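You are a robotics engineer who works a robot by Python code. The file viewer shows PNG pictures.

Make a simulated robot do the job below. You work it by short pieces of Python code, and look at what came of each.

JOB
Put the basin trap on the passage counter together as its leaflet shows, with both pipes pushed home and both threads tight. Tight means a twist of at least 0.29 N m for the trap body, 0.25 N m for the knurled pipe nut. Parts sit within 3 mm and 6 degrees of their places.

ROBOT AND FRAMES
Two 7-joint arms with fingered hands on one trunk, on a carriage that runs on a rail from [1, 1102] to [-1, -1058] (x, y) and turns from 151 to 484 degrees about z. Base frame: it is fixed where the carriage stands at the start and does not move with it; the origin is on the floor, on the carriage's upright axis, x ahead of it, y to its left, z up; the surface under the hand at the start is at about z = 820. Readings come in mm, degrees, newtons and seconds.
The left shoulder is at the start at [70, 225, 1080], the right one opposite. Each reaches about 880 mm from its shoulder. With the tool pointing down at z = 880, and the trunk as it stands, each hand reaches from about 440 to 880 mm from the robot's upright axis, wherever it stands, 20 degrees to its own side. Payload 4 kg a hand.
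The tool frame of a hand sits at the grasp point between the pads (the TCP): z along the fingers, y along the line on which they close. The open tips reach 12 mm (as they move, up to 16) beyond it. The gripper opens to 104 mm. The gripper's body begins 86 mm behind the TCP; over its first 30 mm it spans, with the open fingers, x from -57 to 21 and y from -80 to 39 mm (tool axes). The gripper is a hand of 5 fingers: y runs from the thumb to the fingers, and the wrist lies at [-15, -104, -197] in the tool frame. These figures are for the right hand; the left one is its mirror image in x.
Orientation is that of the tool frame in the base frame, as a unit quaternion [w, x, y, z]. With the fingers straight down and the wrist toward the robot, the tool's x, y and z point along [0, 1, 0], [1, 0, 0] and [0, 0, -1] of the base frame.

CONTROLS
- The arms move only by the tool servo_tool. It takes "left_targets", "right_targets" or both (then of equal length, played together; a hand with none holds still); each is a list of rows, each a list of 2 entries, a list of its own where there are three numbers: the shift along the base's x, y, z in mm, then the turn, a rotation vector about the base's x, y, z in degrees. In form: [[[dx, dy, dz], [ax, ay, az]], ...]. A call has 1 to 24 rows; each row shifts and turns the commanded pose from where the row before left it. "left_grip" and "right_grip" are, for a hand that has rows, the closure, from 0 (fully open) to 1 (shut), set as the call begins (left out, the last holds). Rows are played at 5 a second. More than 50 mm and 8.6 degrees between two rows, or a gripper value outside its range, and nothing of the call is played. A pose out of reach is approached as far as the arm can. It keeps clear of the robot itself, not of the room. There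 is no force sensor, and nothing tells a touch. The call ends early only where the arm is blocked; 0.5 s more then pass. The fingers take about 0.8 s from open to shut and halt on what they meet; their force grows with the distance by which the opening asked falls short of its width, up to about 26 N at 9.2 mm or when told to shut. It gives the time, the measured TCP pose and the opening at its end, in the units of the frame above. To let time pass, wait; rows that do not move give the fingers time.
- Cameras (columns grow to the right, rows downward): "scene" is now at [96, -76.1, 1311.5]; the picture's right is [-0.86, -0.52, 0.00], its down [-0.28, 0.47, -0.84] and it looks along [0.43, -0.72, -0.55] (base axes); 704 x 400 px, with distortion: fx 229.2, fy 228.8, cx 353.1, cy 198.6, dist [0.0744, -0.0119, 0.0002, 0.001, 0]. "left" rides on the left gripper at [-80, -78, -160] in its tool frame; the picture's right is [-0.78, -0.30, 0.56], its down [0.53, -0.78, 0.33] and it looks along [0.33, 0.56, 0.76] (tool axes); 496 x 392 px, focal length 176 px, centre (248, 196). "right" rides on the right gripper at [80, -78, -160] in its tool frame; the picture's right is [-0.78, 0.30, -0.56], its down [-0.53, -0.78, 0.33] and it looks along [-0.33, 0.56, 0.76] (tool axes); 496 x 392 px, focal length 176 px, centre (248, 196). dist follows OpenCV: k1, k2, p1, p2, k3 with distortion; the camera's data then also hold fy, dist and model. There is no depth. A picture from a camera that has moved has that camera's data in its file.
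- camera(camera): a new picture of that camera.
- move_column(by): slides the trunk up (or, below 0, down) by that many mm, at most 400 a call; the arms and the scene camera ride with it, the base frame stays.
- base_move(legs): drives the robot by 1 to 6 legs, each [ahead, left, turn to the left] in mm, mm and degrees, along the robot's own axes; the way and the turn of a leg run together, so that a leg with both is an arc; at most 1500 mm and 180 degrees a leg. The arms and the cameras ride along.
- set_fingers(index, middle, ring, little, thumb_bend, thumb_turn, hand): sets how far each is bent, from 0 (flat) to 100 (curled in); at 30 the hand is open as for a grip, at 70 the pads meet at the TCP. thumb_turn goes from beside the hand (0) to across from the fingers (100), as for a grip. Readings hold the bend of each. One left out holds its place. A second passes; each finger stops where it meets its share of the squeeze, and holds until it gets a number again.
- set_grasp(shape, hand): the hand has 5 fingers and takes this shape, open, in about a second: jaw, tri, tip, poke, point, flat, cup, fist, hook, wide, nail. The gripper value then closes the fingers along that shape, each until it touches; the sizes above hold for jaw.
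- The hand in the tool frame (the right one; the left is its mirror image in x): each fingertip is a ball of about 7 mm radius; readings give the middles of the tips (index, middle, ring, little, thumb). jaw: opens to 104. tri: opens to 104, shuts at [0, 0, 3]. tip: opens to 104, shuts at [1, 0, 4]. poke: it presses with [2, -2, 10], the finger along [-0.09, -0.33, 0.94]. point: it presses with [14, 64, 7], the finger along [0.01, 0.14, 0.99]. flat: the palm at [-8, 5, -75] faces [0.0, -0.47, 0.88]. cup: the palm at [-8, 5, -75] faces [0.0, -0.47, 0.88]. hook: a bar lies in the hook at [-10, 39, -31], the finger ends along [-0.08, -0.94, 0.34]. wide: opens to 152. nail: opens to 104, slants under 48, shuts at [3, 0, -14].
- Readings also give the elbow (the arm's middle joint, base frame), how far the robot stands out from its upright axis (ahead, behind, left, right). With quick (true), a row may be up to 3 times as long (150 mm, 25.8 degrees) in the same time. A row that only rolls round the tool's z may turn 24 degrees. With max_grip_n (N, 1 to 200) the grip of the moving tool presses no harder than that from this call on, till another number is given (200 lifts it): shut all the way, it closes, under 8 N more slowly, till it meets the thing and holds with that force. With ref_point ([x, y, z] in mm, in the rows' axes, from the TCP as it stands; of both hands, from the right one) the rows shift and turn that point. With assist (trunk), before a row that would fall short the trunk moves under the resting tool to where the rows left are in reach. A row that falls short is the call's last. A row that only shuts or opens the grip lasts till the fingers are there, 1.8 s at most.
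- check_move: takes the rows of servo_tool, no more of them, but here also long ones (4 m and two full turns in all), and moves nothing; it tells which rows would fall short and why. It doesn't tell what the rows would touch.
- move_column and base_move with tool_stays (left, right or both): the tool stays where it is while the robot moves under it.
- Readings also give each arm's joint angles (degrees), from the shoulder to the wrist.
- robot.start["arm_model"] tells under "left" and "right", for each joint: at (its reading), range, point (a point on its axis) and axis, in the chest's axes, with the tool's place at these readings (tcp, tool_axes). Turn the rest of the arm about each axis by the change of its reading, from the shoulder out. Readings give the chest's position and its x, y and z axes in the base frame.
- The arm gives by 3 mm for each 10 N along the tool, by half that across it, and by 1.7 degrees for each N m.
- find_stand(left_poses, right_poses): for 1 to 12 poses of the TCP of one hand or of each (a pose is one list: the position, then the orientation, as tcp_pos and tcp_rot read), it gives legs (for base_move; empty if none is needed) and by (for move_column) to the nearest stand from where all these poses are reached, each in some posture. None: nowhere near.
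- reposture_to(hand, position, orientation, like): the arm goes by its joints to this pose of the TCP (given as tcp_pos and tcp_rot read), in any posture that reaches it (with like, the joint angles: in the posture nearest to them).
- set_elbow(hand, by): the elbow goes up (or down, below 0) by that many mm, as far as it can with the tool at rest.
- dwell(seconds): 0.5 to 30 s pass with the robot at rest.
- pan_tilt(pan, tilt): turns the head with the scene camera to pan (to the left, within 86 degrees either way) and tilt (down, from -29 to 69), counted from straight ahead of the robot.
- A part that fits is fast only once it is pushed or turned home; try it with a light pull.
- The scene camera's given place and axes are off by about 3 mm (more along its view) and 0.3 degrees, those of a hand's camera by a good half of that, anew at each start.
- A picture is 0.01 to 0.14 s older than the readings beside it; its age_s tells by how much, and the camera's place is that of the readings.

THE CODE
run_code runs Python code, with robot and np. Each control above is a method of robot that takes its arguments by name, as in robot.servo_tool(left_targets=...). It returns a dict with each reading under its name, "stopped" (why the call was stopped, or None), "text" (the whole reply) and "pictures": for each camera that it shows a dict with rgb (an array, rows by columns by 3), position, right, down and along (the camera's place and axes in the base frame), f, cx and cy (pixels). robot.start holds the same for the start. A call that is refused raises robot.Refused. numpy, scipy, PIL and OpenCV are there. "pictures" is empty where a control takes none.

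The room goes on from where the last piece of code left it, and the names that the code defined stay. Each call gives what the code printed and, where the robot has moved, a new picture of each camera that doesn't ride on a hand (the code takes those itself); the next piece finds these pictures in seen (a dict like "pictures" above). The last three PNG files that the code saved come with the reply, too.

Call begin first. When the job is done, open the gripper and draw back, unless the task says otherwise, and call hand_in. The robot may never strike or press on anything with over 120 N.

Request:
begin()

```text
The code runs in /workdir/runs/start0.
t: 0.0
left_tcp_pos: [623.9, -22.4, 1122.5]
left_tcp_rot: [0.0, 0.707, 0.707, -0.001]
left_grip_width: 103.2
left_shape: jaw
left_bend: [30.0, 30.0, 30.0, 30.0, 30.0, 97.0]
left_fingertips: [[-6.1, 58.1, 3.1], [10.7, 58.5, 3.8], [27.2, 60.8, 0.8], [42.6, 56.8, -19.2], [-0.5, -58.9, 2.0]]
left_joint angles: [88.2, -5.4, -36.5, 71.2, 27.4, -115.2, 40.8]
left_elbow: [407.0, 178.6, 1085.4]
right_tcp_pos: [361.8, -398.8, 1135.2]
right_tcp_rot: [0.0, 0.708, 0.707, 0.0]
right_grip_width: 103.4
right_shape: jaw
right_bend: [30.0, 30.0, 30.0, 30.0, 30.0, 97.0]
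right_fingertips: [[5.2, 58.4, 2.4], [-11.2, 58.4, 4.2], [-27.2, 59.3, -0.1], [-43.6, 56.9, -18.7], [-0.2, -58.9, 2.4]]
right_joint angles: [21.0, 93.5, 30.5, 119.6, 100.3, -100.9, 31.9]
right_elbow: [73.0, -564.3, 1114.8]
trunk travel left (down, up): [-575.0, 365.0]
robot x, y, heading: [-1.7, -3.6, -0.1]
stands out: [701.0, 228.0, 1322.0, 1278.0]
chest position: [-0.4, -0.1, 1080.4]
chest axes: [[1.0, 0.0, 0.0], [0.0, 1.0, 0.0], [0.0, 0.0, 1.0]]
head pan, tilt: [-58.9, 33.3]
at 0 s; pictures: scene
```

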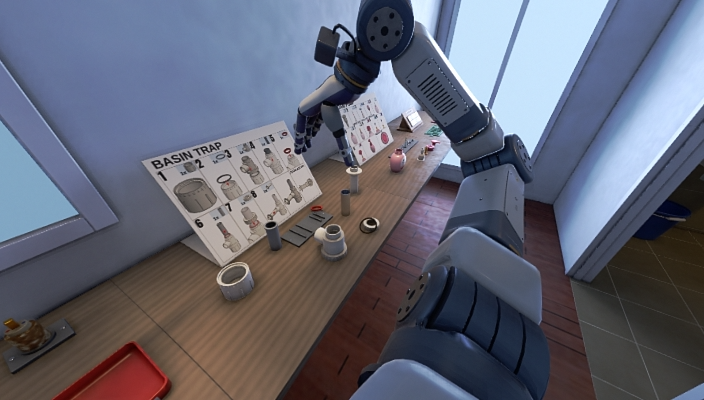

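```python
import numpy as np, cv2, os, json
from PIL import Image
print(robot.start.keys())
print(robot.start['text'])
print(robot.start['arm_model'])
def save(p,name,s=2,crop=None):
    im=p['rgb'] if isinstance(p,dict) else p
    if crop: im=im[crop[1]:crop[3],crop[0]:crop[2]]
    im=cv2.resize(im,None,fx=s,fy=s,interpolation=cv2.INTER_CUBIC)
    Image.fromarray(im).save(name)
def cam(c):
    r=robot.camera(camera=c); return r['pictures'][c]
s=cam('scene'); l=cam('left'); r=cam('right')
print({k:v for k,v in s.items() if k!='rgb'})
print({k:v for k,v in r.items() if k!='rgb'})
save(s,'s.png',4,(130,100,450,320)); save(l,'l.png'); save(r,'r.png')
```

```text
dict_keys(['stopped', 'text', 't', 'left_tcp_pos', 'left_tcp_rot', 'left_grip_width', 'left_shape', 'left_bend', 'left_fingertips', 'left_joint angles', 'left_elbow', 'right_tcp_pos', 'right_tcp_rot', 'right_grip_width', 'right_shape', 'right_bend', 'right_fingertips', 'right_joint angles', 'right_elbow', 'trunk travel left (down, up)', 'robot x, y, heading', 'stands out', 'chest position', 'chest axes', 'head pan, tilt', 'pictures', 'arm_model'])
t: 0.0
left_tcp_pos: [623.9, -22.4, 1122.5]
left_tcp_rot: [0.0, 0.707, 0.707, -0.001]
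left_grip_width: 103.2
left_shape: jaw
left_bend: [30.0, 30.0, 30.0, 30.0, 30.0, 97.0]
left_fingertips: [[-6.1, 58.1, 3.1], [10.7, 58.5, 3.8], [27.2, 60.8, 0.8], [42.6, 56.8, -19.2], [-0.5, -58.9, 2.0]]
left_joint angles: [88.2, -5.4, -36.5, 71.2, 27.4, -115.2, 40.8]
left_elbow: [407.0, 178.6, 1085.4]
right_tcp_pos: [361.8, -398.8, 1135.2]
right_tcp_rot: [0.0, 0.708, 0.707, 0.0]
right_grip_width: 103.4
right_shape: jaw
right_bend: [30.0, 30.0, 30.0, 30.0, 30.0, 97.0]
right_fingertips: [[5.2, 58.4, 2.4], [-11.2, 58.4, 4.2], [-27.2, 59.3, -0.1], [-43.6, 56.9, -18.7], [-0.2, -58.9, 2.4]]
right_joint angles: [21.0, 93.5, 30.5, 119.6, 100.3, -100.9, 31.9]
right_elbow: [73.0, -564.3, 1114.8]
trunk travel left (down, up): [-575.0, 365.0]
robot x, y, heading: [-1.7, -3.6, -0.1]
stands out: [701.0, 228.0, 1322.0, 1278.0]
chest position: [-0.4, -0.1, 1080.4]
chest axes: [[1.0, 0.0, 0.0], [0.0, 1.0, 0.0], [0.0, 0.0, 1.0]]
head pan, tilt: [-58.9, 33.3]
{'left': {'at': [88.18, -5.41, -36.52, 71.2, 27.38, -115.17, 40.78], 'range': [[-66.0, 170.0], [-23.0, 147.0], [-147.0, 147.0], [2.0, 144.0], [-164.0, 164.0], [-115.0, 115.0], [-172.0, 172.0]], 'point': [[70.0, 155.0, 0.0], [70.0, 225.0, 0.0], [171.5, 215.4, -3.2], [407.7, 181.1, 5.4], [456.6, 122.6, 76.6], [520.1, -6.1, 240.2], [553.2, -6.0, 196.2]], 'axis': [[0.0, -1.0, 0.0], [0.0317, 0.0, 0.9995], [-0.9951, 0.0942, 0.0316], [-0.0946, -0.8, -0.5925], [-0.2918, 0.5913, -0.7518], [-0.5217, -0.7572, -0.393], [-0.6015, -0.0002, 0.7989]], 'slides': [False, False, False, False, False, False, False], 'tcp': [624.5, -21.0, 42.9], 'tool_axes': [[-0.0001, 1.0, 0.0002], [1.0, 0.0001, -0.0004], [-0.0004, 0.0002, -1.0]]}, 'right': {'at': [21.05, 93.52, 30.53, 119.57, 100.27, -100.9, 31.94], 'range': [[-66.0, 170.0], [-23.0, 147.0], [-147.0, 147.0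], [2.0, 144.0], [-164.0, 164.0], [-115.0, 115.0], [-172.0, 172.0]], 'point': [[70.0, -155.0, 0.0], [70.0, -225.0, 0.0], [67.7, -326.8, 5.8], [74.9, -563.7, 35.1], [137.2, -527.6, 110.6], [257.2, -414.5, 252.6], [290.3, -414.5, 208.7]], 'axis': [[0.0, -1.0, 0.0], [-0.9333, 0.0, -0.3592], [-0.022, -0.9981, 0.0572], [-0.7829, 0.0528, 0.6199], [0.5516, 0.5196, 0.6525], [0.4226, -0.8485, 0.3185], [0.6018, -0.0001, -0.7986]], 'slides': [False, False, False, False, False, False, False], 'tcp': [361.6, -399.6, 55.4], 'tool_axes': [[0.0, 1.0, -0.0001], [1.0, 0.0, 0.0], [0.0, -0.0001, -1.0]]}}
{'position': array([  96. ,  -76.1, 1311.5]), 'right': array([-0.8563, -0.5165,  0.    ]), 'down': array([-0.2833,  0.4696, -0.8362]), 'along': array([ 0.4319, -0.716 , -0.5484]), 'f': 229.2, 'cx': 353.1, 'cy': 198.6, 'fy': 228.8, 'dist': array([ 0.0744, -0.0119,  0.0002,  0.001 ,  0.    ]), 'model': 'radial', 'age_s': 0.026}
{'position': array([ 284.6, -319.5, 1296.3]), 'right': array([ 0.2969, -0.7757,  0.557 ]), 'down': array([-0.7773, -0.5351, -0.3309]), 'along': array([ 0.5547, -0.3346, -0.7618]), 'f': 175.6, 'cx': 248.0, 'cy': 196.0, 'age_s': 0.04}
at 0 s; pictures: s.png, l.png, r.png
```

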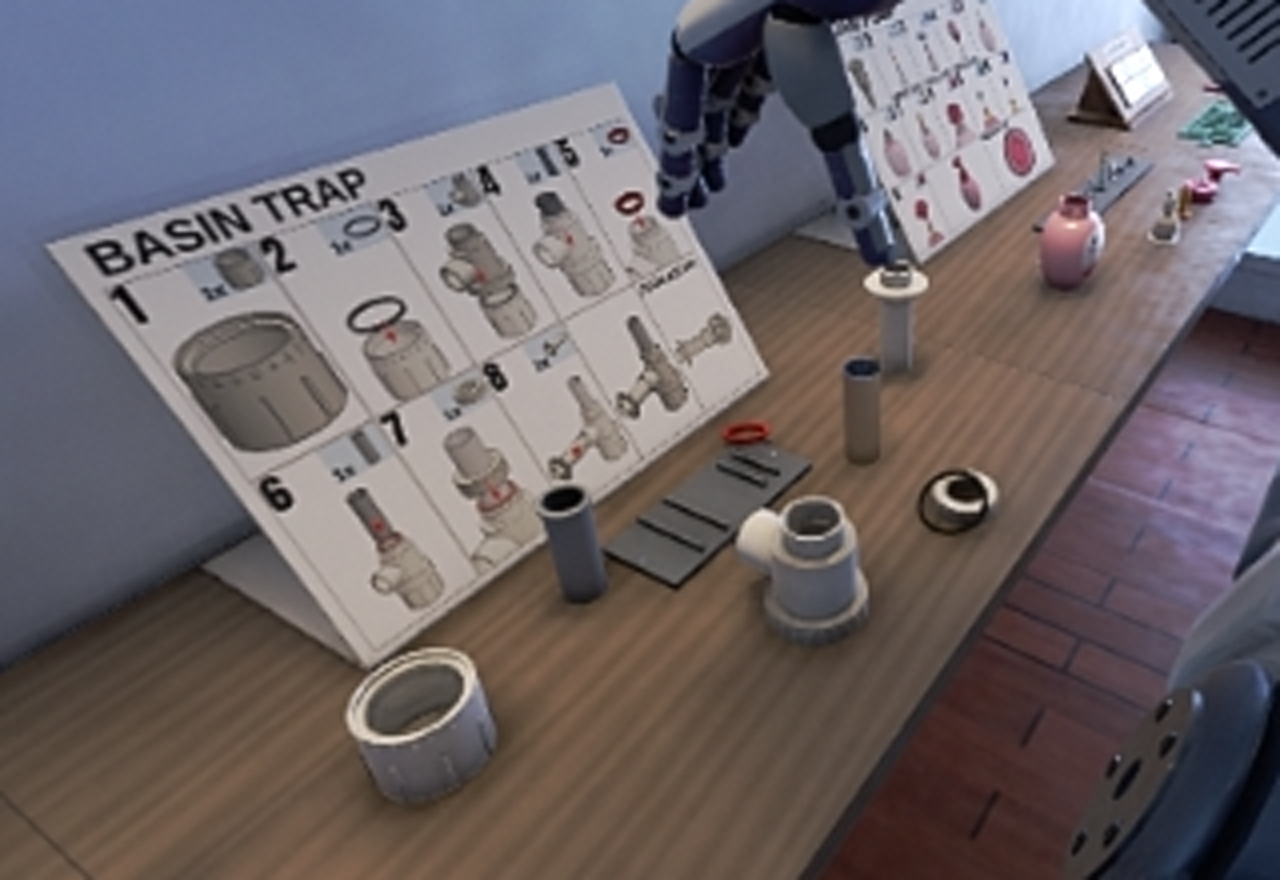

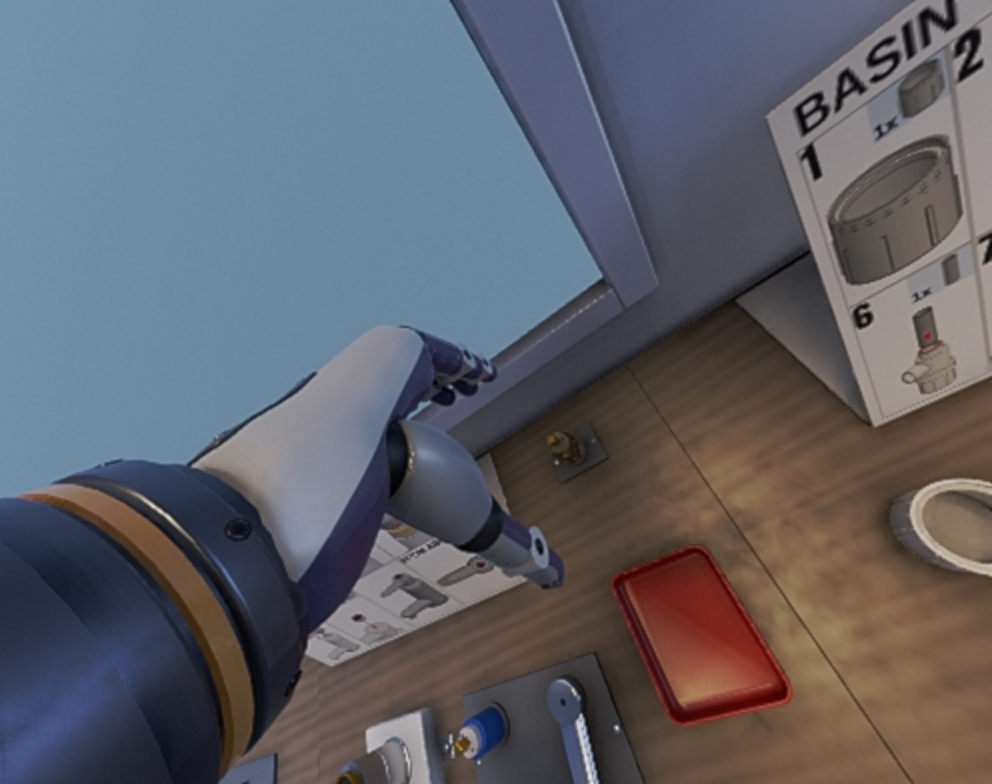

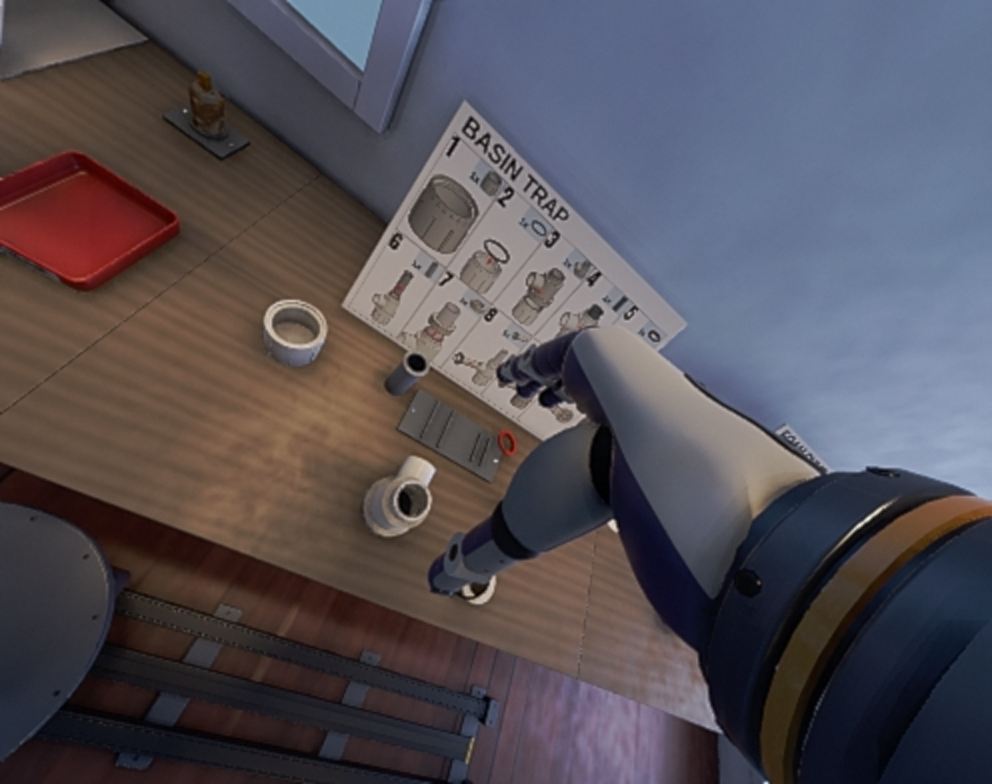

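```python
from scipy.spatial.transform import Rotation as Rot
def ray(p,u,v):
    if 'dist' in p:
        K=np.array([[p['f'],0,p['cx']],[0,p['fy'],p['cy']],[0,0,1]])
        x,y=cv2.undistortPoints(np.array([[[u,v]]],float),K,np.array(p['dist']))[0,0]
    else:
        x,y=(u-p['cx'])/p['f'],(v-p['cy'])/p['f']
    d=np.array(p['along'])+x*np.array(p['right'])+y*np.array(p['down'])
    return np.array(p['position'],float),d/np.linalg.norm(d)
def onz(p,u,v,z=820):
    o,d=ray(p,u,v); return o+d*(z-o[2])/d[2]
def proj(p,P):
    P=np.atleast_2d(np.array(P,float))-p['position']
    c=np.stack([P@p['right'],P@p['down'],P@p['along']],1)
    if 'dist' in p:
        K=np.array([[p['f'],0,p['cx']],[0,p['fy'],p['cy']],[0,0,1]])
        return cv2.projectPoints(c,np.zeros(3),np.zeros(3),K,np.array(p['dist']))[0][:,0]
    return np.stack([p['cx']+p['f']*c[:,0]/c[:,2],p['cy']+p['f']*c[:,1]/c[:,2]],1)
def tri(obs):
    A=np.zeros((3,3));b=np.zeros(3);L=[]
    for p,u,v in obs:
        o,d=ray(p,u,v);M=np.eye(3)-np.outer(d,d);A+=M;b+=M@o;L.append((o,M))
    X=np.linalg.solve(A,b)
    return X,[round(float(np.linalg.norm(M@(X-o))),1) for o,M in L]
np.set_printoptions(precision=1,suppress=True)
def sc(u,v): return (130+u/4,100+v/4)
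for n,(u,v) in dict(cup=(430,760),dip=(583,590),body=(815,610),red=(747,432),nut=(960,510),pipe=(862,455),flange=(900,368),plate=(710,520),lf1=(365,668),lf2=(770,375),edge1=(805,870),edge2=(1115,400)).items():
    print(n,onz(s,*sc(u,v)))
print(tri([(s,*sc(412,693)),(r,295/2,319/2)]))
print(tri([(s,*sc(566,497)),(r,416/2,362/2)]))
print(tri([(s,*sc(813,517)),(r,413/2,498/2)]))
print(tri([(s,*sc(747,432)),(r,507/2,443/2)]))
print(tri([(s,*sc(48,245)),(r,466/2,101/2)]))
print(tri([(s,*sc(613,84)),(r,687/2,325/2)]))
print(tri([(s,*sc(365,668)),(r,343/2,303/2)]))
```

```text
cup [ 513.8 -233.2  820. ]
dip [ 542.  -377.1  820. ]
body [ 384.8 -447.4  820. ]
red [ 564.9 -594.8  820. ]
nut [ 346.5 -598.4  820. ]
pipe [ 455.4 -619.7  820. ]
flange [ 501.9 -764.   820. ]
plate [ 513.5 -483.6  820. ]
lf1 [ 610.9 -256.   820. ]
lf2 [ 607.3 -684.6  820. ]
edge1 [ 281.5 -292.   820. ]
edge2 [ 294.3 -820.2  820. ]
(array([ 502.4, -232. ,  889.5]), [2.0, 2.0])
(array([ 524.8, -368.9,  921.3]), [1.0, 1.0])
(array([ 379.1, -440.9,  914.4]), [2.0, 2.0])
(array([ 541.3, -568.3,  845. ]), [0.3, 0.3])
(array([ 736.8, -251.8, 1091.7]), [1.5, 1.5])
(array([ 723.6, -651.1, 1096. ]), [0.7, 0.7])
(array([ 595.7, -250.2,  835.2]), [0.6, 0.6])
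at 0 s; pictures: none, as the robot has not moved
```

```python
ST={'r':robot.start}
def upd(r):
    if 'left_tcp_pos' in r: ST['r']=r
    if r.get('stopped'): print('STOPPED:',r['stopped'])
    return r
def q2R(q): return Rot.from_quat([q[1],q[2],q[3],q[0]])
def R2q(R):
    x,y,z,w=R.as_quat(); return [float(w),float(x),float(y),float(z)]
def pose(h):
    r=ST['r']; return np.array(r[h+'_tcp_pos'],float), q2R(r[h+'_tcp_rot'])
def rows_to(h,P=None,R=None,step=40,astep=8,n=None):
    p0,R0=pose(h)
    d=np.zeros(3) if P is None else np.array(P,float)-p0
    a=np.zeros(3) if R is None else (R*R0.inv()).as_rotvec(degrees=True)
    if n is None: n=max(1,int(np.ceil(np.linalg.norm(d)/step)),int(np.ceil(np.linalg.norm(a)/astep)))
    return [[(d/n).tolist(),(a/n).tolist()] for _ in range(n)]
def play(h,rows,grip=None,**kw):
    r=None
    for i in range(0,len(rows),24):
        a={h+'_targets':rows[i:i+24]}
        if grip is not None: a[h+'_grip']=grip
        r=upd(robot.servo_tool(**a,**kw))
        if r.get('stopped'): break
    return r
def show(h):
    r=ST['r'];p,R=pose(h)
    print(h,'t',r['t'],'pos',p,'x',np.round(R.as_matrix()[:,0],3).tolist(),'y',np.round(R.as_matrix()[:,1],3).tolist(),'z',np.round(R.as_matrix()[:,2],3).tolist(),'w',r[h+'_grip_width'],'J',r[h+'_joint angles'])
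def go(h,P=None,R=None,step=40,astep=8,grip=None,**kw):
    r=play(h,rows_to(h,P,R,step,astep),grip,**kw); show(h); return r
r=go('left',[450,150,1150]); print(r['text'])
r=go('right',[400,-330,1150])
r=upd(robot.base_move(legs=[[0,-450,0]])); print(r['text'])
r=upd(robot.pan_tilt(pan=0,tilt=40))
```

```text
left t 1.9 pos [ 452.6  150.6 1152. ] x [0.0, 1.0, -0.003] y [1.0, 0.0, 0.0] z [0.0, -0.003, -1.0] w 103.7 J [110.5, 41.9, -61.1, 114.8, 85.8, -110.9, 69.1]
t: 1.9
left_tcp_pos: [452.6, 150.6, 1152.0]
left_tcp_rot: [0.001, 0.707, 0.707, -0.001]
left_grip_width: 103.7
left_shape: jaw
left_bend: [30.0, 30.0, 30.0, 30.0, 30.0, 97.0]
left_fingertips: [[-6.1, 58.1, 3.1], [10.7, 58.5, 3.8], [27.2, 60.8, 0.8], [42.6, 56.8, -19.2], [-0.5, -58.9, 2.0]]
left_joint angles: [110.5, 41.9, -61.1, 114.8, 85.8, -110.9, 69.1]
left_elbow: [313.1, 440.9, 1180.7]
right_tcp_pos: [361.8, -398.8, 1135.2]
right_tcp_rot: [0.0, 0.708, 0.707, 0.0]
right_grip_width: 103.4
right_shape: jaw
right_bend: [30.0, 30.0, 30.0, 30.0, 30.0, 97.0]
right_fingertips: [[5.2, 58.4, 2.4], [-11.2, 58.4, 4.2], [-27.2, 59.3, -0.1], [-43.6, 56.9, -18.7], [-0.2, -58.9, 2.4]]
right_joint angles: [21.2, 93.5, 30.4, 119.6, 100.3, -100.9, 32.0]
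right_elbow: [73.0, -564.3, 1114.8]
left joints allow a turn about the tool's z of: [150.0, -120.0]
trunk travel left (down, up): [-575.0, 365.0]
robot x, y, heading: [-1.7, -3.6, -0.1]
stands out: [528.0, 228.0, 1322.0, 1278.0]
chest position: [-0.3, -0.1, 1080.4]
chest axes: [[1.0, -0.0001, -0.0001], [0.0001, 1.0, 0.0], [0.0001, 0.0, 1.0]]
head pan, tilt: [-58.9, 33.3]
right t 3.0 pos [ 400.4 -330.3 1149.7] x [0.001, 1.0, -0.001] y [1.0, -0.001, -0.001] z [-0.001, -0.001, -1.0] w 103.5 J [8.6, 113.6, 31.8, 118.9, 108.8, -81.3, 39.4]
t: 6.2
left_tcp_pos: [451.1, -305.2, 1151.2]
left_tcp_rot: [0.0, 0.708, 0.706, 0.0]
left_grip_width: 103.7
left_shape: jaw
left_bend: [30.0, 30.0, 30.0, 30.0, 30.0, 97.0]
left_fingertips: [[-6.1, 58.1, 3.1], [10.7, 58.5, 3.8], [27.2, 60.8, 0.8], [42.6, 56.8, -19.2], [-0.5, -58.9, 2.0]]
left_joint angles: [110.5, 41.8, -61.1, 114.6, 85.8, -111.0, 69.0]
left_elbow: [315.7, -18.0, 1181.4]
right_tcp_pos: [398.0, -787.6, 1150.7]
right_tcp_rot: [0.0, 0.708, 0.706, 0.0]
right_grip_width: 103.5
right_shape: jaw
right_bend: [30.0, 30.0, 30.0, 30.0, 30.0, 97.0]
right_fingertips: [[5.2, 58.4, 2.4], [-11.2, 58.4, 4.2], [-27.2, 59.3, -0.1], [-43.6, 56.9, -18.7], [-0.2, -58.9, 2.4]]
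right_joint angles: [8.6, 113.5, 31.8, 119.0, 108.7, -81.3, 39.4]
right_elbow: [61.7, -987.3, 1224.3]
trunk travel left (down, up): [-575.0, 365.0]
robot x, y, heading: [-0.5, -455.9, -0.1]
stands out: [528.0, 228.0, 1778.0, 823.0]
chest position: [-1.1, -454.8, 1080.2]
chest axes: [[1.0, -0.0032, 0.0], [0.0032, 1.0, 0.0006], [0.0, -0.0006, 1.0]]
head pan, tilt: [-58.9, 33.3]
at 8 s; pictures: scene
```

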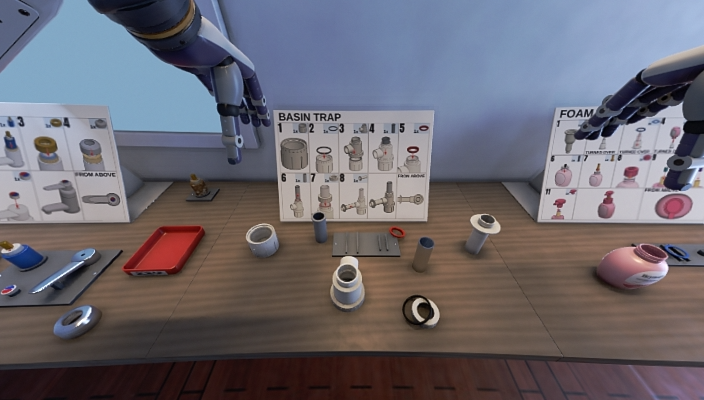

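```python
s1=seen['scene']; print({k:v for k,v in s1.items() if k!='rgb'})
save(s1,'a.png',8,(268,104,440,228)); save(s1,'b.png',5,(235,200,515,340))
```

```text
{'position': array([ 134.3, -455.8, 1301.5]), 'right': array([-0., -1.,  0.]), 'down': array([-0.6,  0. , -0.8]), 'along': array([ 0.8, -0. , -0.6]), 'f': 229.2, 'cx': 353.1, 'cy': 198.6, 'fy': 228.8, 'dist': array([ 0.1, -0. ,  0. ,  0. ,  0. ]), 'model': 'radial', 'age_s': 0.038}
at 8 s; pictures: a.png, b.png
```

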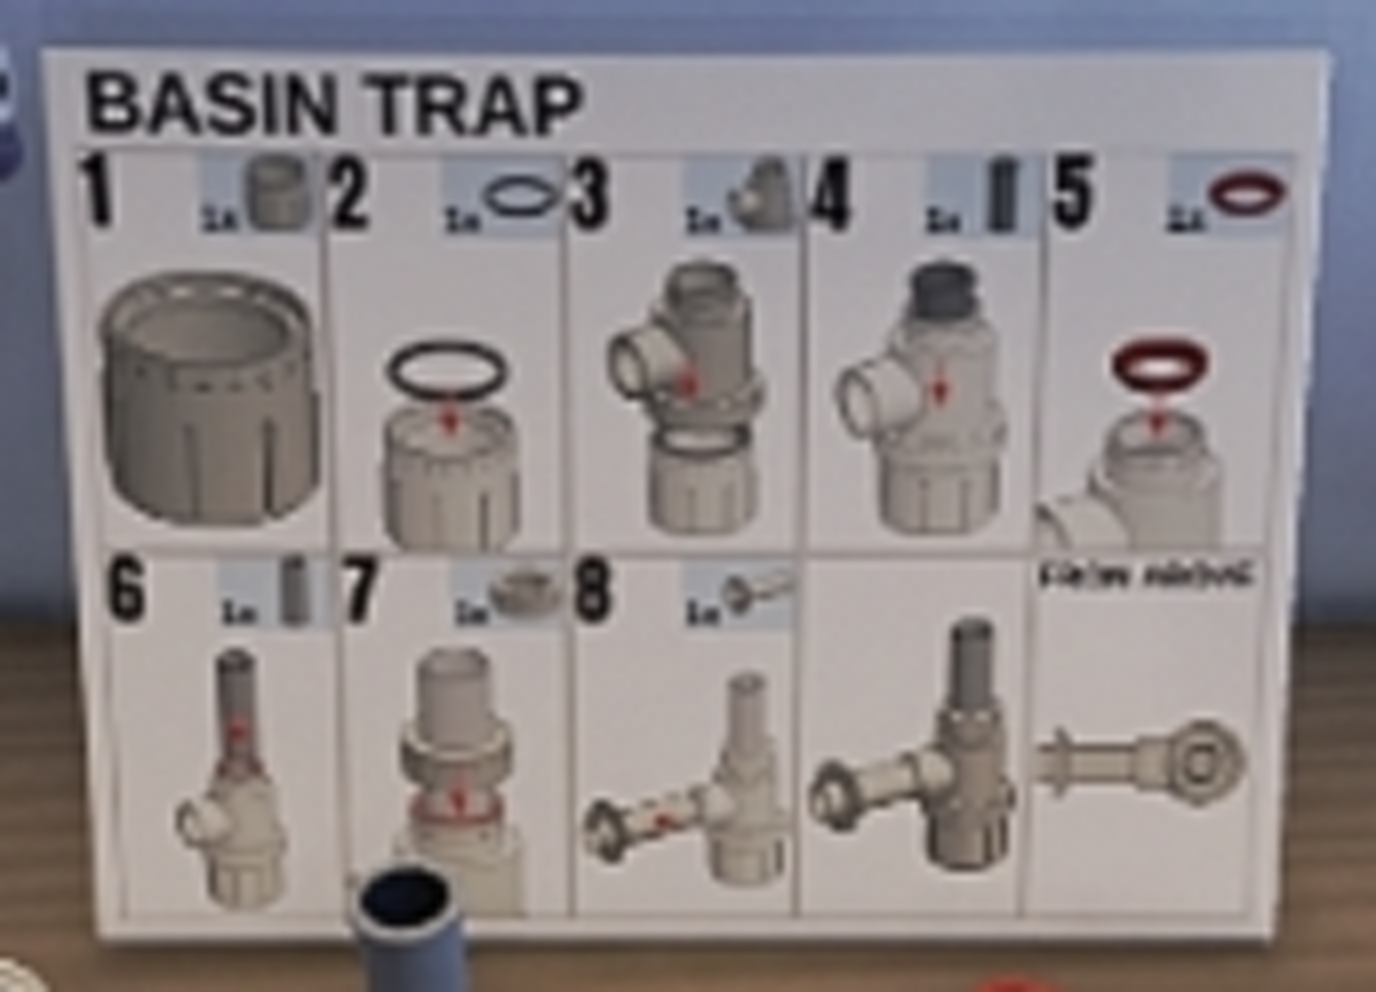

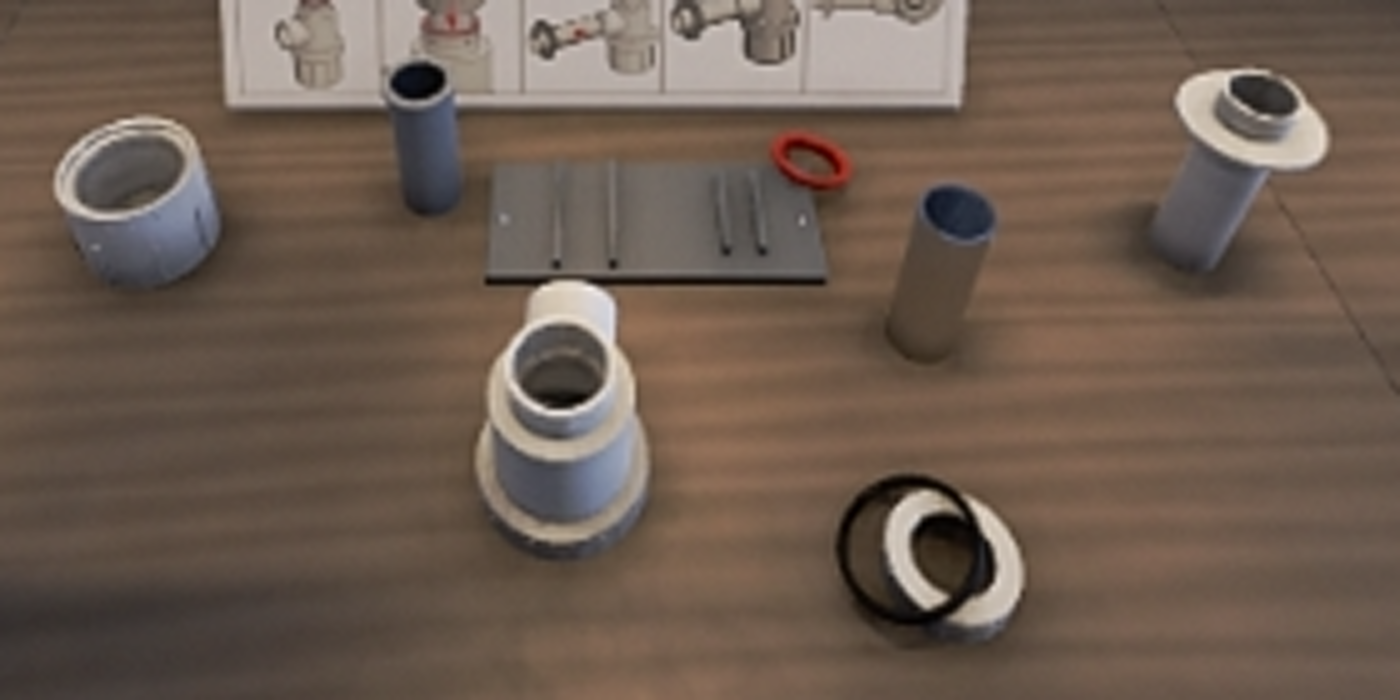

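```python
np.set_printoptions(precision=2,suppress=True)
RD=Rot.from_matrix(np.array([[0,1,0],[1,0,0],[0,0,-1.]]).T)
def Rz(a): return Rot.from_euler('z',a,degrees=True)
def Ry(a): return Rot.from_euler('y',a,degrees=True)
def Rx(a): return Rot.from_euler('x',a,degrees=True)
go('left',[540,-300,1020],RD)
l1=cam('left'); save(l1,'l.png',3)
```

```text
left t 9.1 pos [ 540.4 -300.3 1020. ] x [0.003, 1.0, 0.001] y [1.0, -0.003, -0.001] z [-0.001, 0.001, -1.0] w 103.7 J [100.6, 45.8, -77.5, 113.5, 70.7, -90.9, 65.5]
at 9 s; pictures: scene, l.png
```

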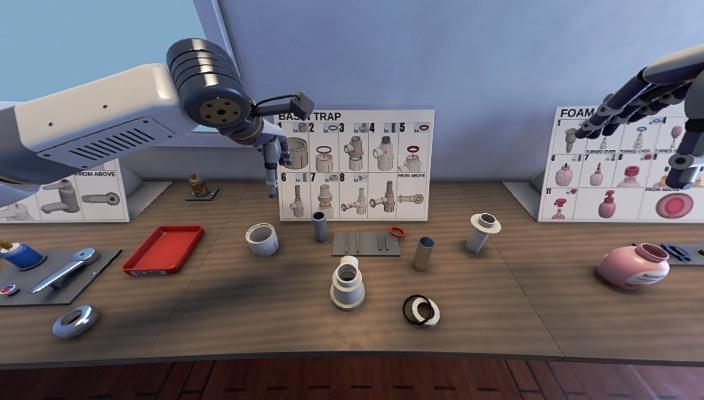

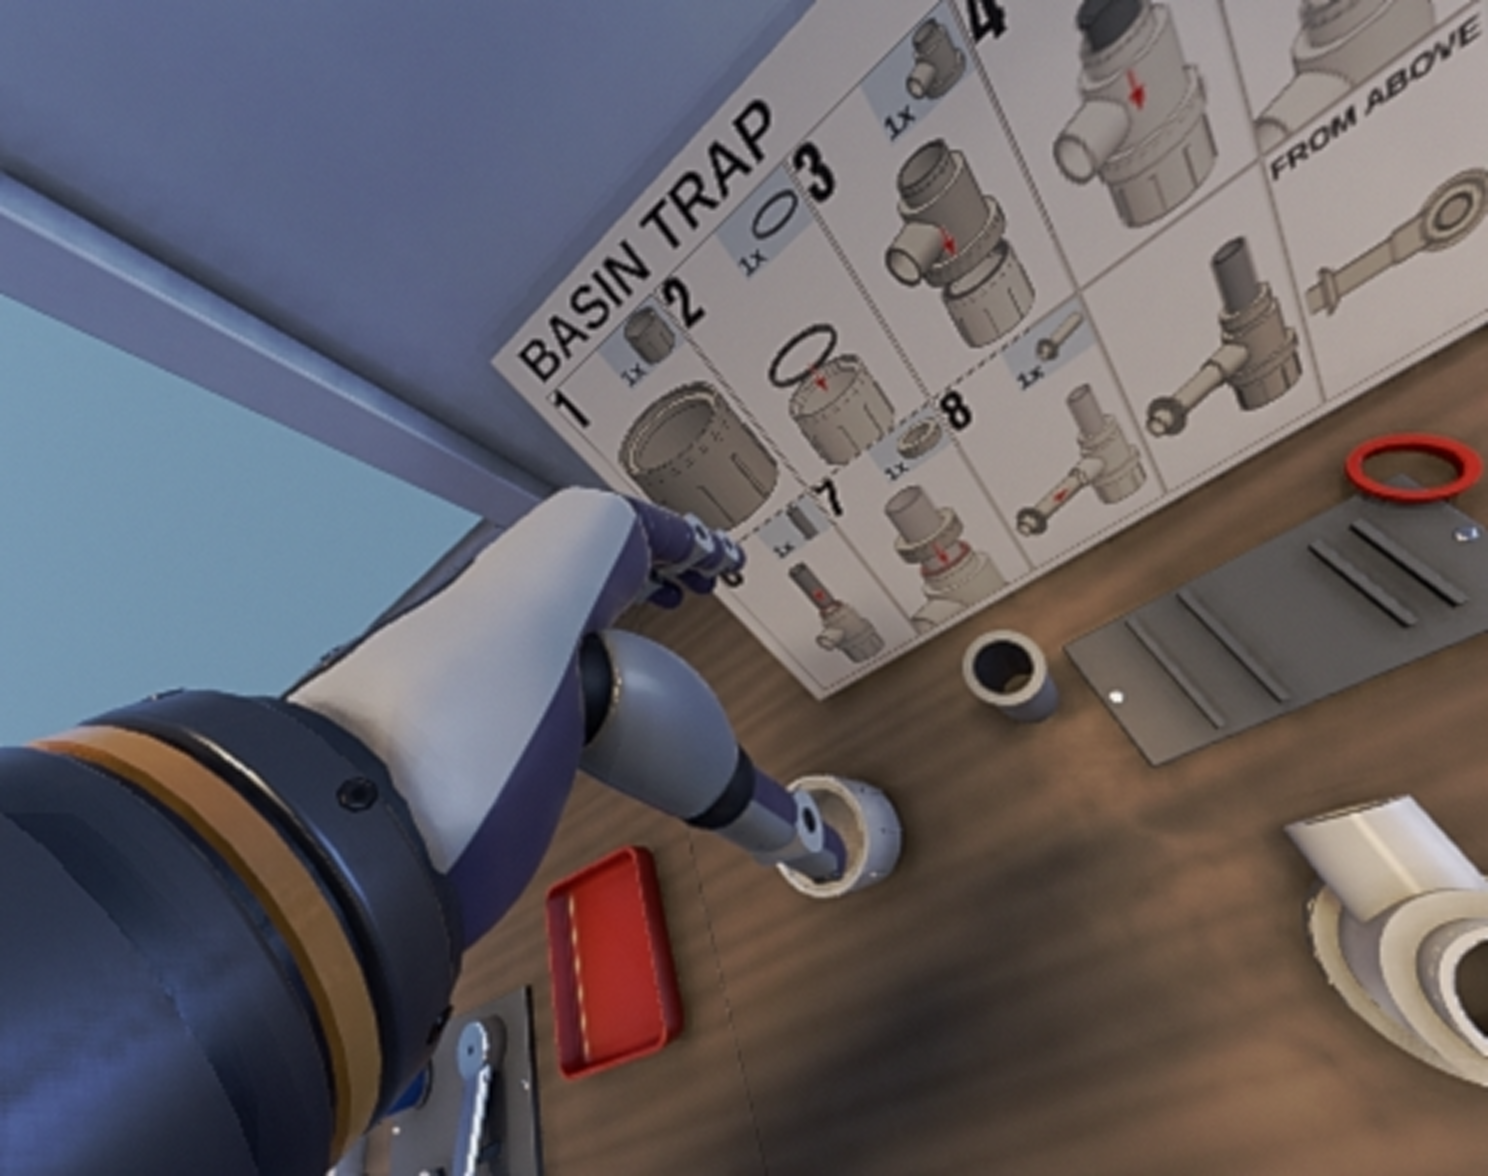

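```python
def rect(p,O,U,V,w,h,s):
    # plane origin O, unit axes U (right), V (down); size w x h mm; s px/mm
    a,b=np.meshgrid((np.arange(int(w*s))+.5)/s,(np.arange(int(h*s))+.5)/s)
    P=np.array(O,float)+a.reshape(-1,1)*np.array(U,float)+b.reshape(-1,1)*np.array(V,float)
    uv=proj(p,P).astype(np.float32).reshape(a.shape+(2,))
    return cv2.remap(p['rgb'],uv[...,0],uv[...,1],cv2.INTER_CUBIC)
go('left',[555,-385,1010],RD)
l2=cam('left'); save(l2,'l.png',3)
V=np.array([596-733,0,835-1093.]);V/=np.linalg.norm(V)
im=rect(l2,[733,-240,1093],[0,-1,0],V,430,300,3.6); Image.fromarray(im).save('a.png')
```

```text
left t 10.2 pos [ 554.9 -384.6 1010.3] x [0.0, 1.0, 0.001] y [1.0, 0.0, -0.001] z [-0.001, 0.001, -1.0] w 103.7 J [100.7, 31.8, -80.2, 106.8, 67.6, -92.1, 72.7]
at 10 s; pictures: scene, l.png, a.png
```

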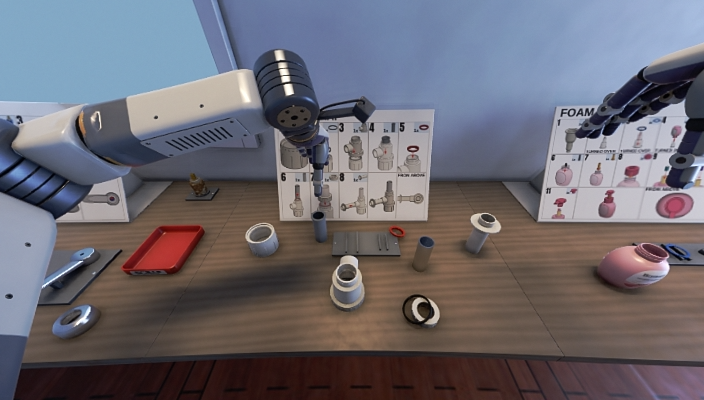

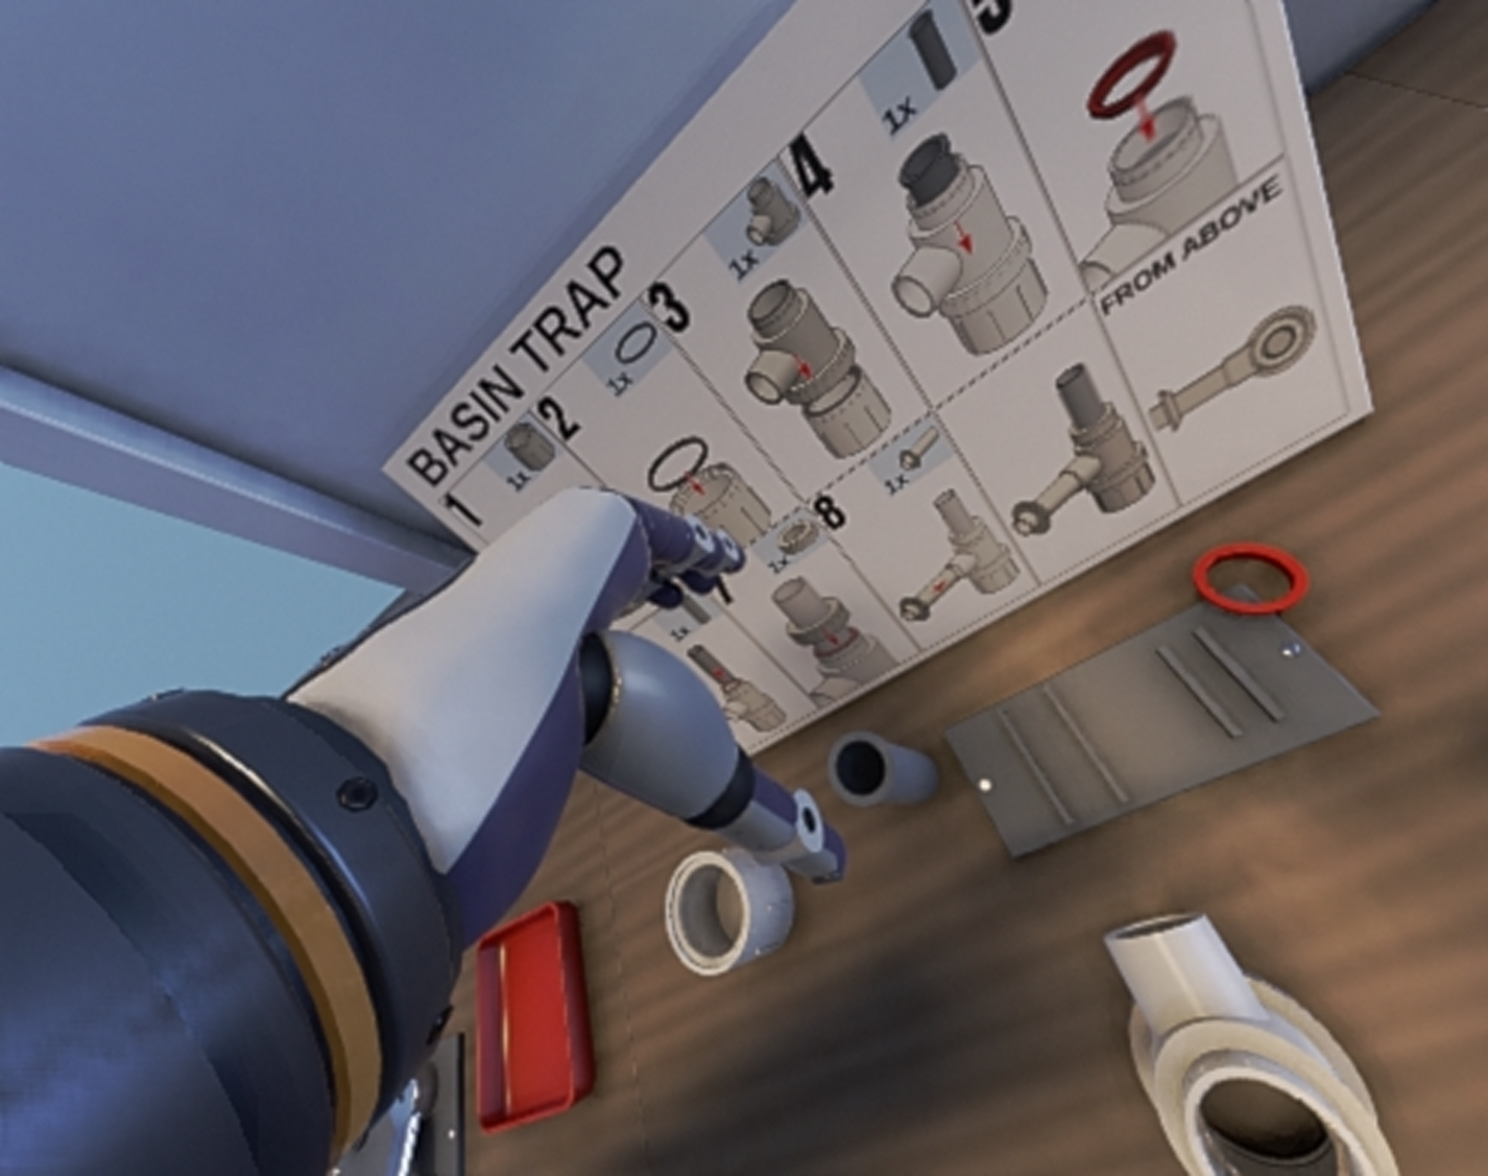

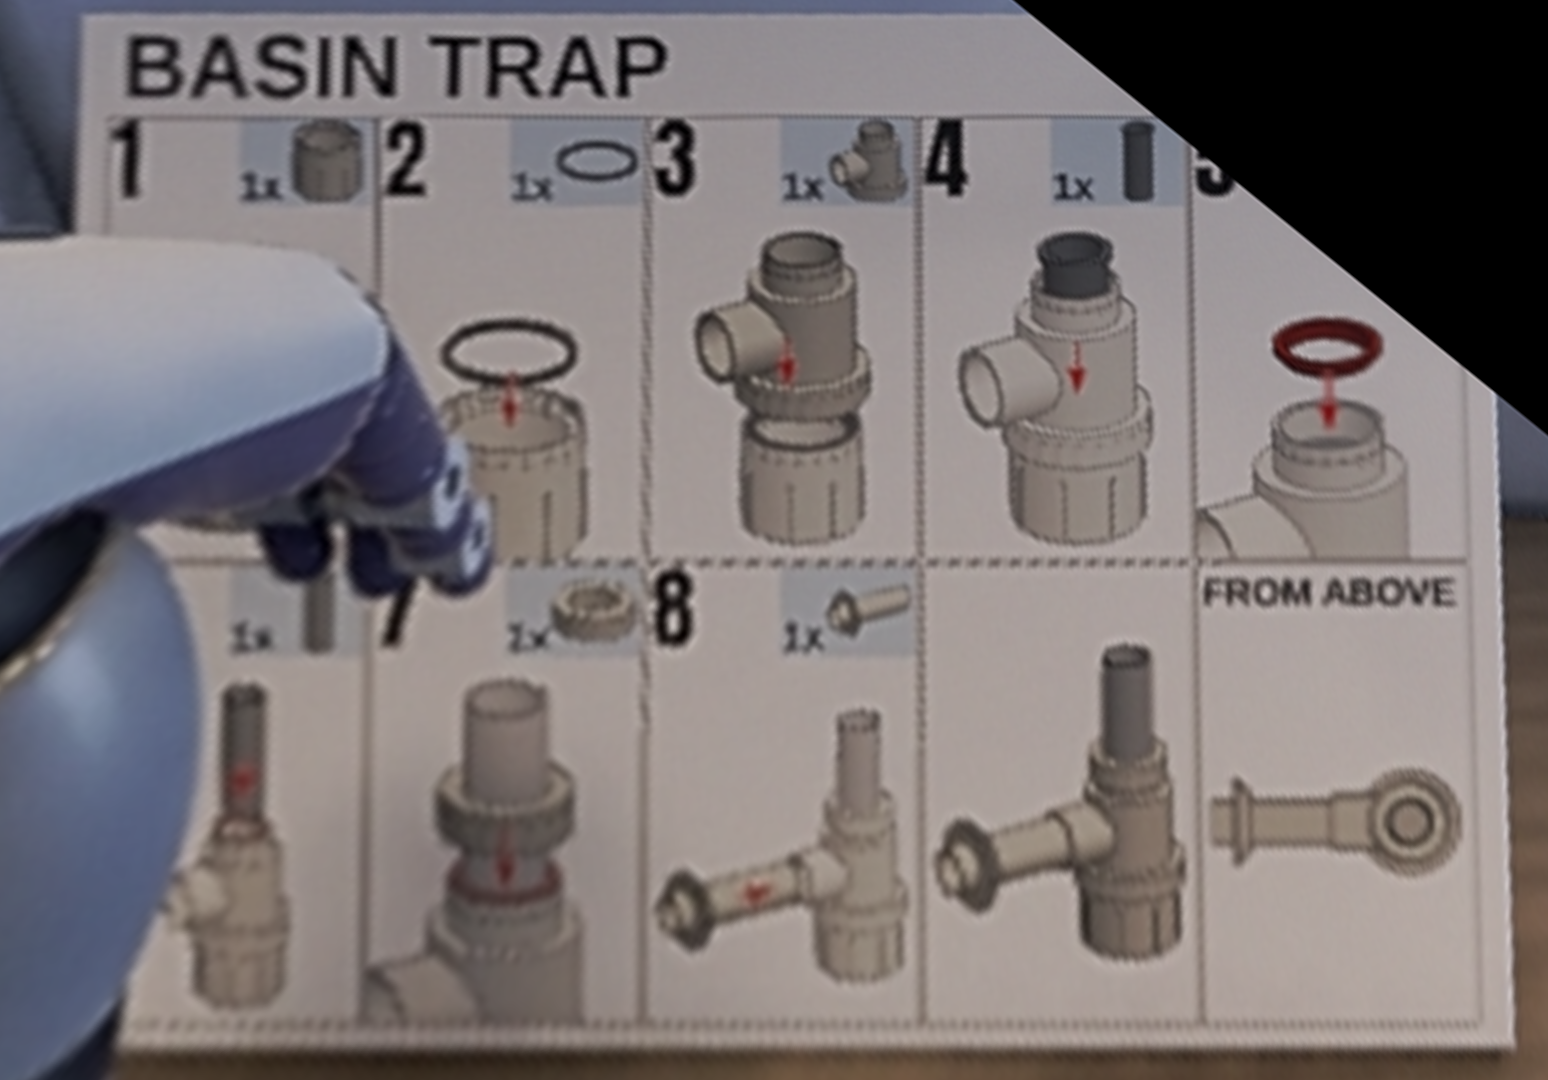

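```python
import pickle
DB=[]
def snap(c,tag=''):
    r=robot.camera(camera=c); p=dict(r['pictures'][c]); p['cam']=c; p['tag']=tag
    p['st']={k:v for k,v in ST['r'].items() if k not in('pictures','text','arm_model')}
    p['id']=len(DB); DB.append(p); return p
def sheet(ps,name,cols=3,s=1):
    ims=[]
    for p in ps:
        im=p['rgb'] if isinstance(p,dict) else p
        im=cv2.resize(im,None,fx=s,fy=s,interpolation=cv2.INTER_CUBIC).copy()
        if isinstance(p,dict) and 'id' in p: cv2.putText(im,str(p['id']),(5,22),0,0.8,(255,255,0),2)
        ims.append(im)
    H=max(i.shape[0] for i in ims);W=max(i.shape[1] for i in ims)
    rows=(len(ims)+cols-1)//cols; out=np.zeros((rows*H,cols*W,3),np.uint8)
    for k,i in enumerate(ims): out[(k//cols)*H:(k//cols)*H+i.shape[0],(k%cols)*W:(k%cols)*W+i.shape[1]]=i
    Image.fromarray(out).save(name)
r=robot.camera(camera='left'); print(r.keys()); print(r['text'])
ps=[]
for P,R in [([500,-400,1010],Rz(0)),([440,-380,1000],Rz(-30)),([450,-430,1000],Rz(-60)),([480,-330,1000],Rz(-80)),([470,-200,990],Rz(-45)),([470,-130,980],Rz(0)),([500,-250,1000],Rz(25)),([500,-330,1000],Ry(-25)),([450,-300,1000],Rz(-50)*Ry(-30))]:
    go('left',P,R*RD); robot.dwell(seconds=0.5); ps.append(snap('left','cal'))
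sheet(ps,'a.png')
```

```text
dict_keys(['stopped', 'text', 'taken', 'pictures'])
taken
left t 11.1 pos [ 500.7 -400.3 1010. ] x [-0.006, 1.0, -0.001] y [1.0, 0.006, 0.001] z [0.001, -0.001, -1.0] w 103.7 J [101.6, 31.1, -79.5, 116.4, 69.0, -96.9, 82.5]
left t 12.9 pos [ 440.6 -379.7  999.6] x [0.504, 0.864, -0.002] y [0.864, -0.504, 0.003] z [0.002, -0.003, -1.0] w 103.7 J [96.3, 44.9, -73.0, 129.2, 76.7, -82.2, 55.5]
left t 14.7 pos [ 448.7 -429.6 1000.3] x [0.866, 0.5, 0.0] y [0.5, -0.866, 0.0] z [0.0, 0.0, -1.0] w 103.7 J [93.4, 38.7, -71.5, 118.1, 88.9, -72.3, 21.9]
left t 16.3 pos [ 480.  -330.5 1000.9] x [0.985, 0.173, 0.006] y [0.173, -0.985, 0.003] z [0.006, -0.001, -1.0] w 103.7 J [86.5, 49.9, -65.0, 107.8, 107.8, -76.9, -20.5]
left t 18.4 pos [ 469.8 -200.4  989.4] x [0.704, 0.711, -0.005] y [0.711, -0.704, 0.002] z [-0.002, -0.005, -1.0] w 103.7 J [83.4, 73.5, -62.8, 118.9, 97.7, -72.0, 1.9]
left t 20.4 pos [ 469.2 -130.4  979.2] x [0.003, 1.0, -0.003] y [1.0, -0.003, -0.003] z [-0.003, -0.003, -1.0] w 103.7 J [83.0, 80.0, -63.2, 126.9, 74.4, -81.0, 46.5]
left t 22.2 pos [ 499.4 -250.9 1000.8] x [-0.425, 0.905, 0.005] y [0.905, 0.425, -0.003] z [-0.005, 0.003, -1.0] w 103.7 J [96.1, 49.0, -74.7, 122.2, 66.2, -108.2, 89.6]
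left t 24.2 pos [ 499.8 -329.  1000.1] x [0.008, 1.0, 0.002] y [0.905, -0.008, 0.425] z [0.425, -0.002, -0.905] w 103.7 J [97.6, 47.8, -85.2, 138.6, 38.9, -92.4, 87.7]
left t 26.7 pos [ 451.  -299.3  997.5] x [0.763, 0.647, -0.002] y [0.562, -0.661, 0.498] z [0.321, -0.38, -0.867] w 103.7 J [93.6, 81.4, -85.2, 135.8, 86.4, -29.0, 10.8]
at 27 s; pictures: scene, a.png
```

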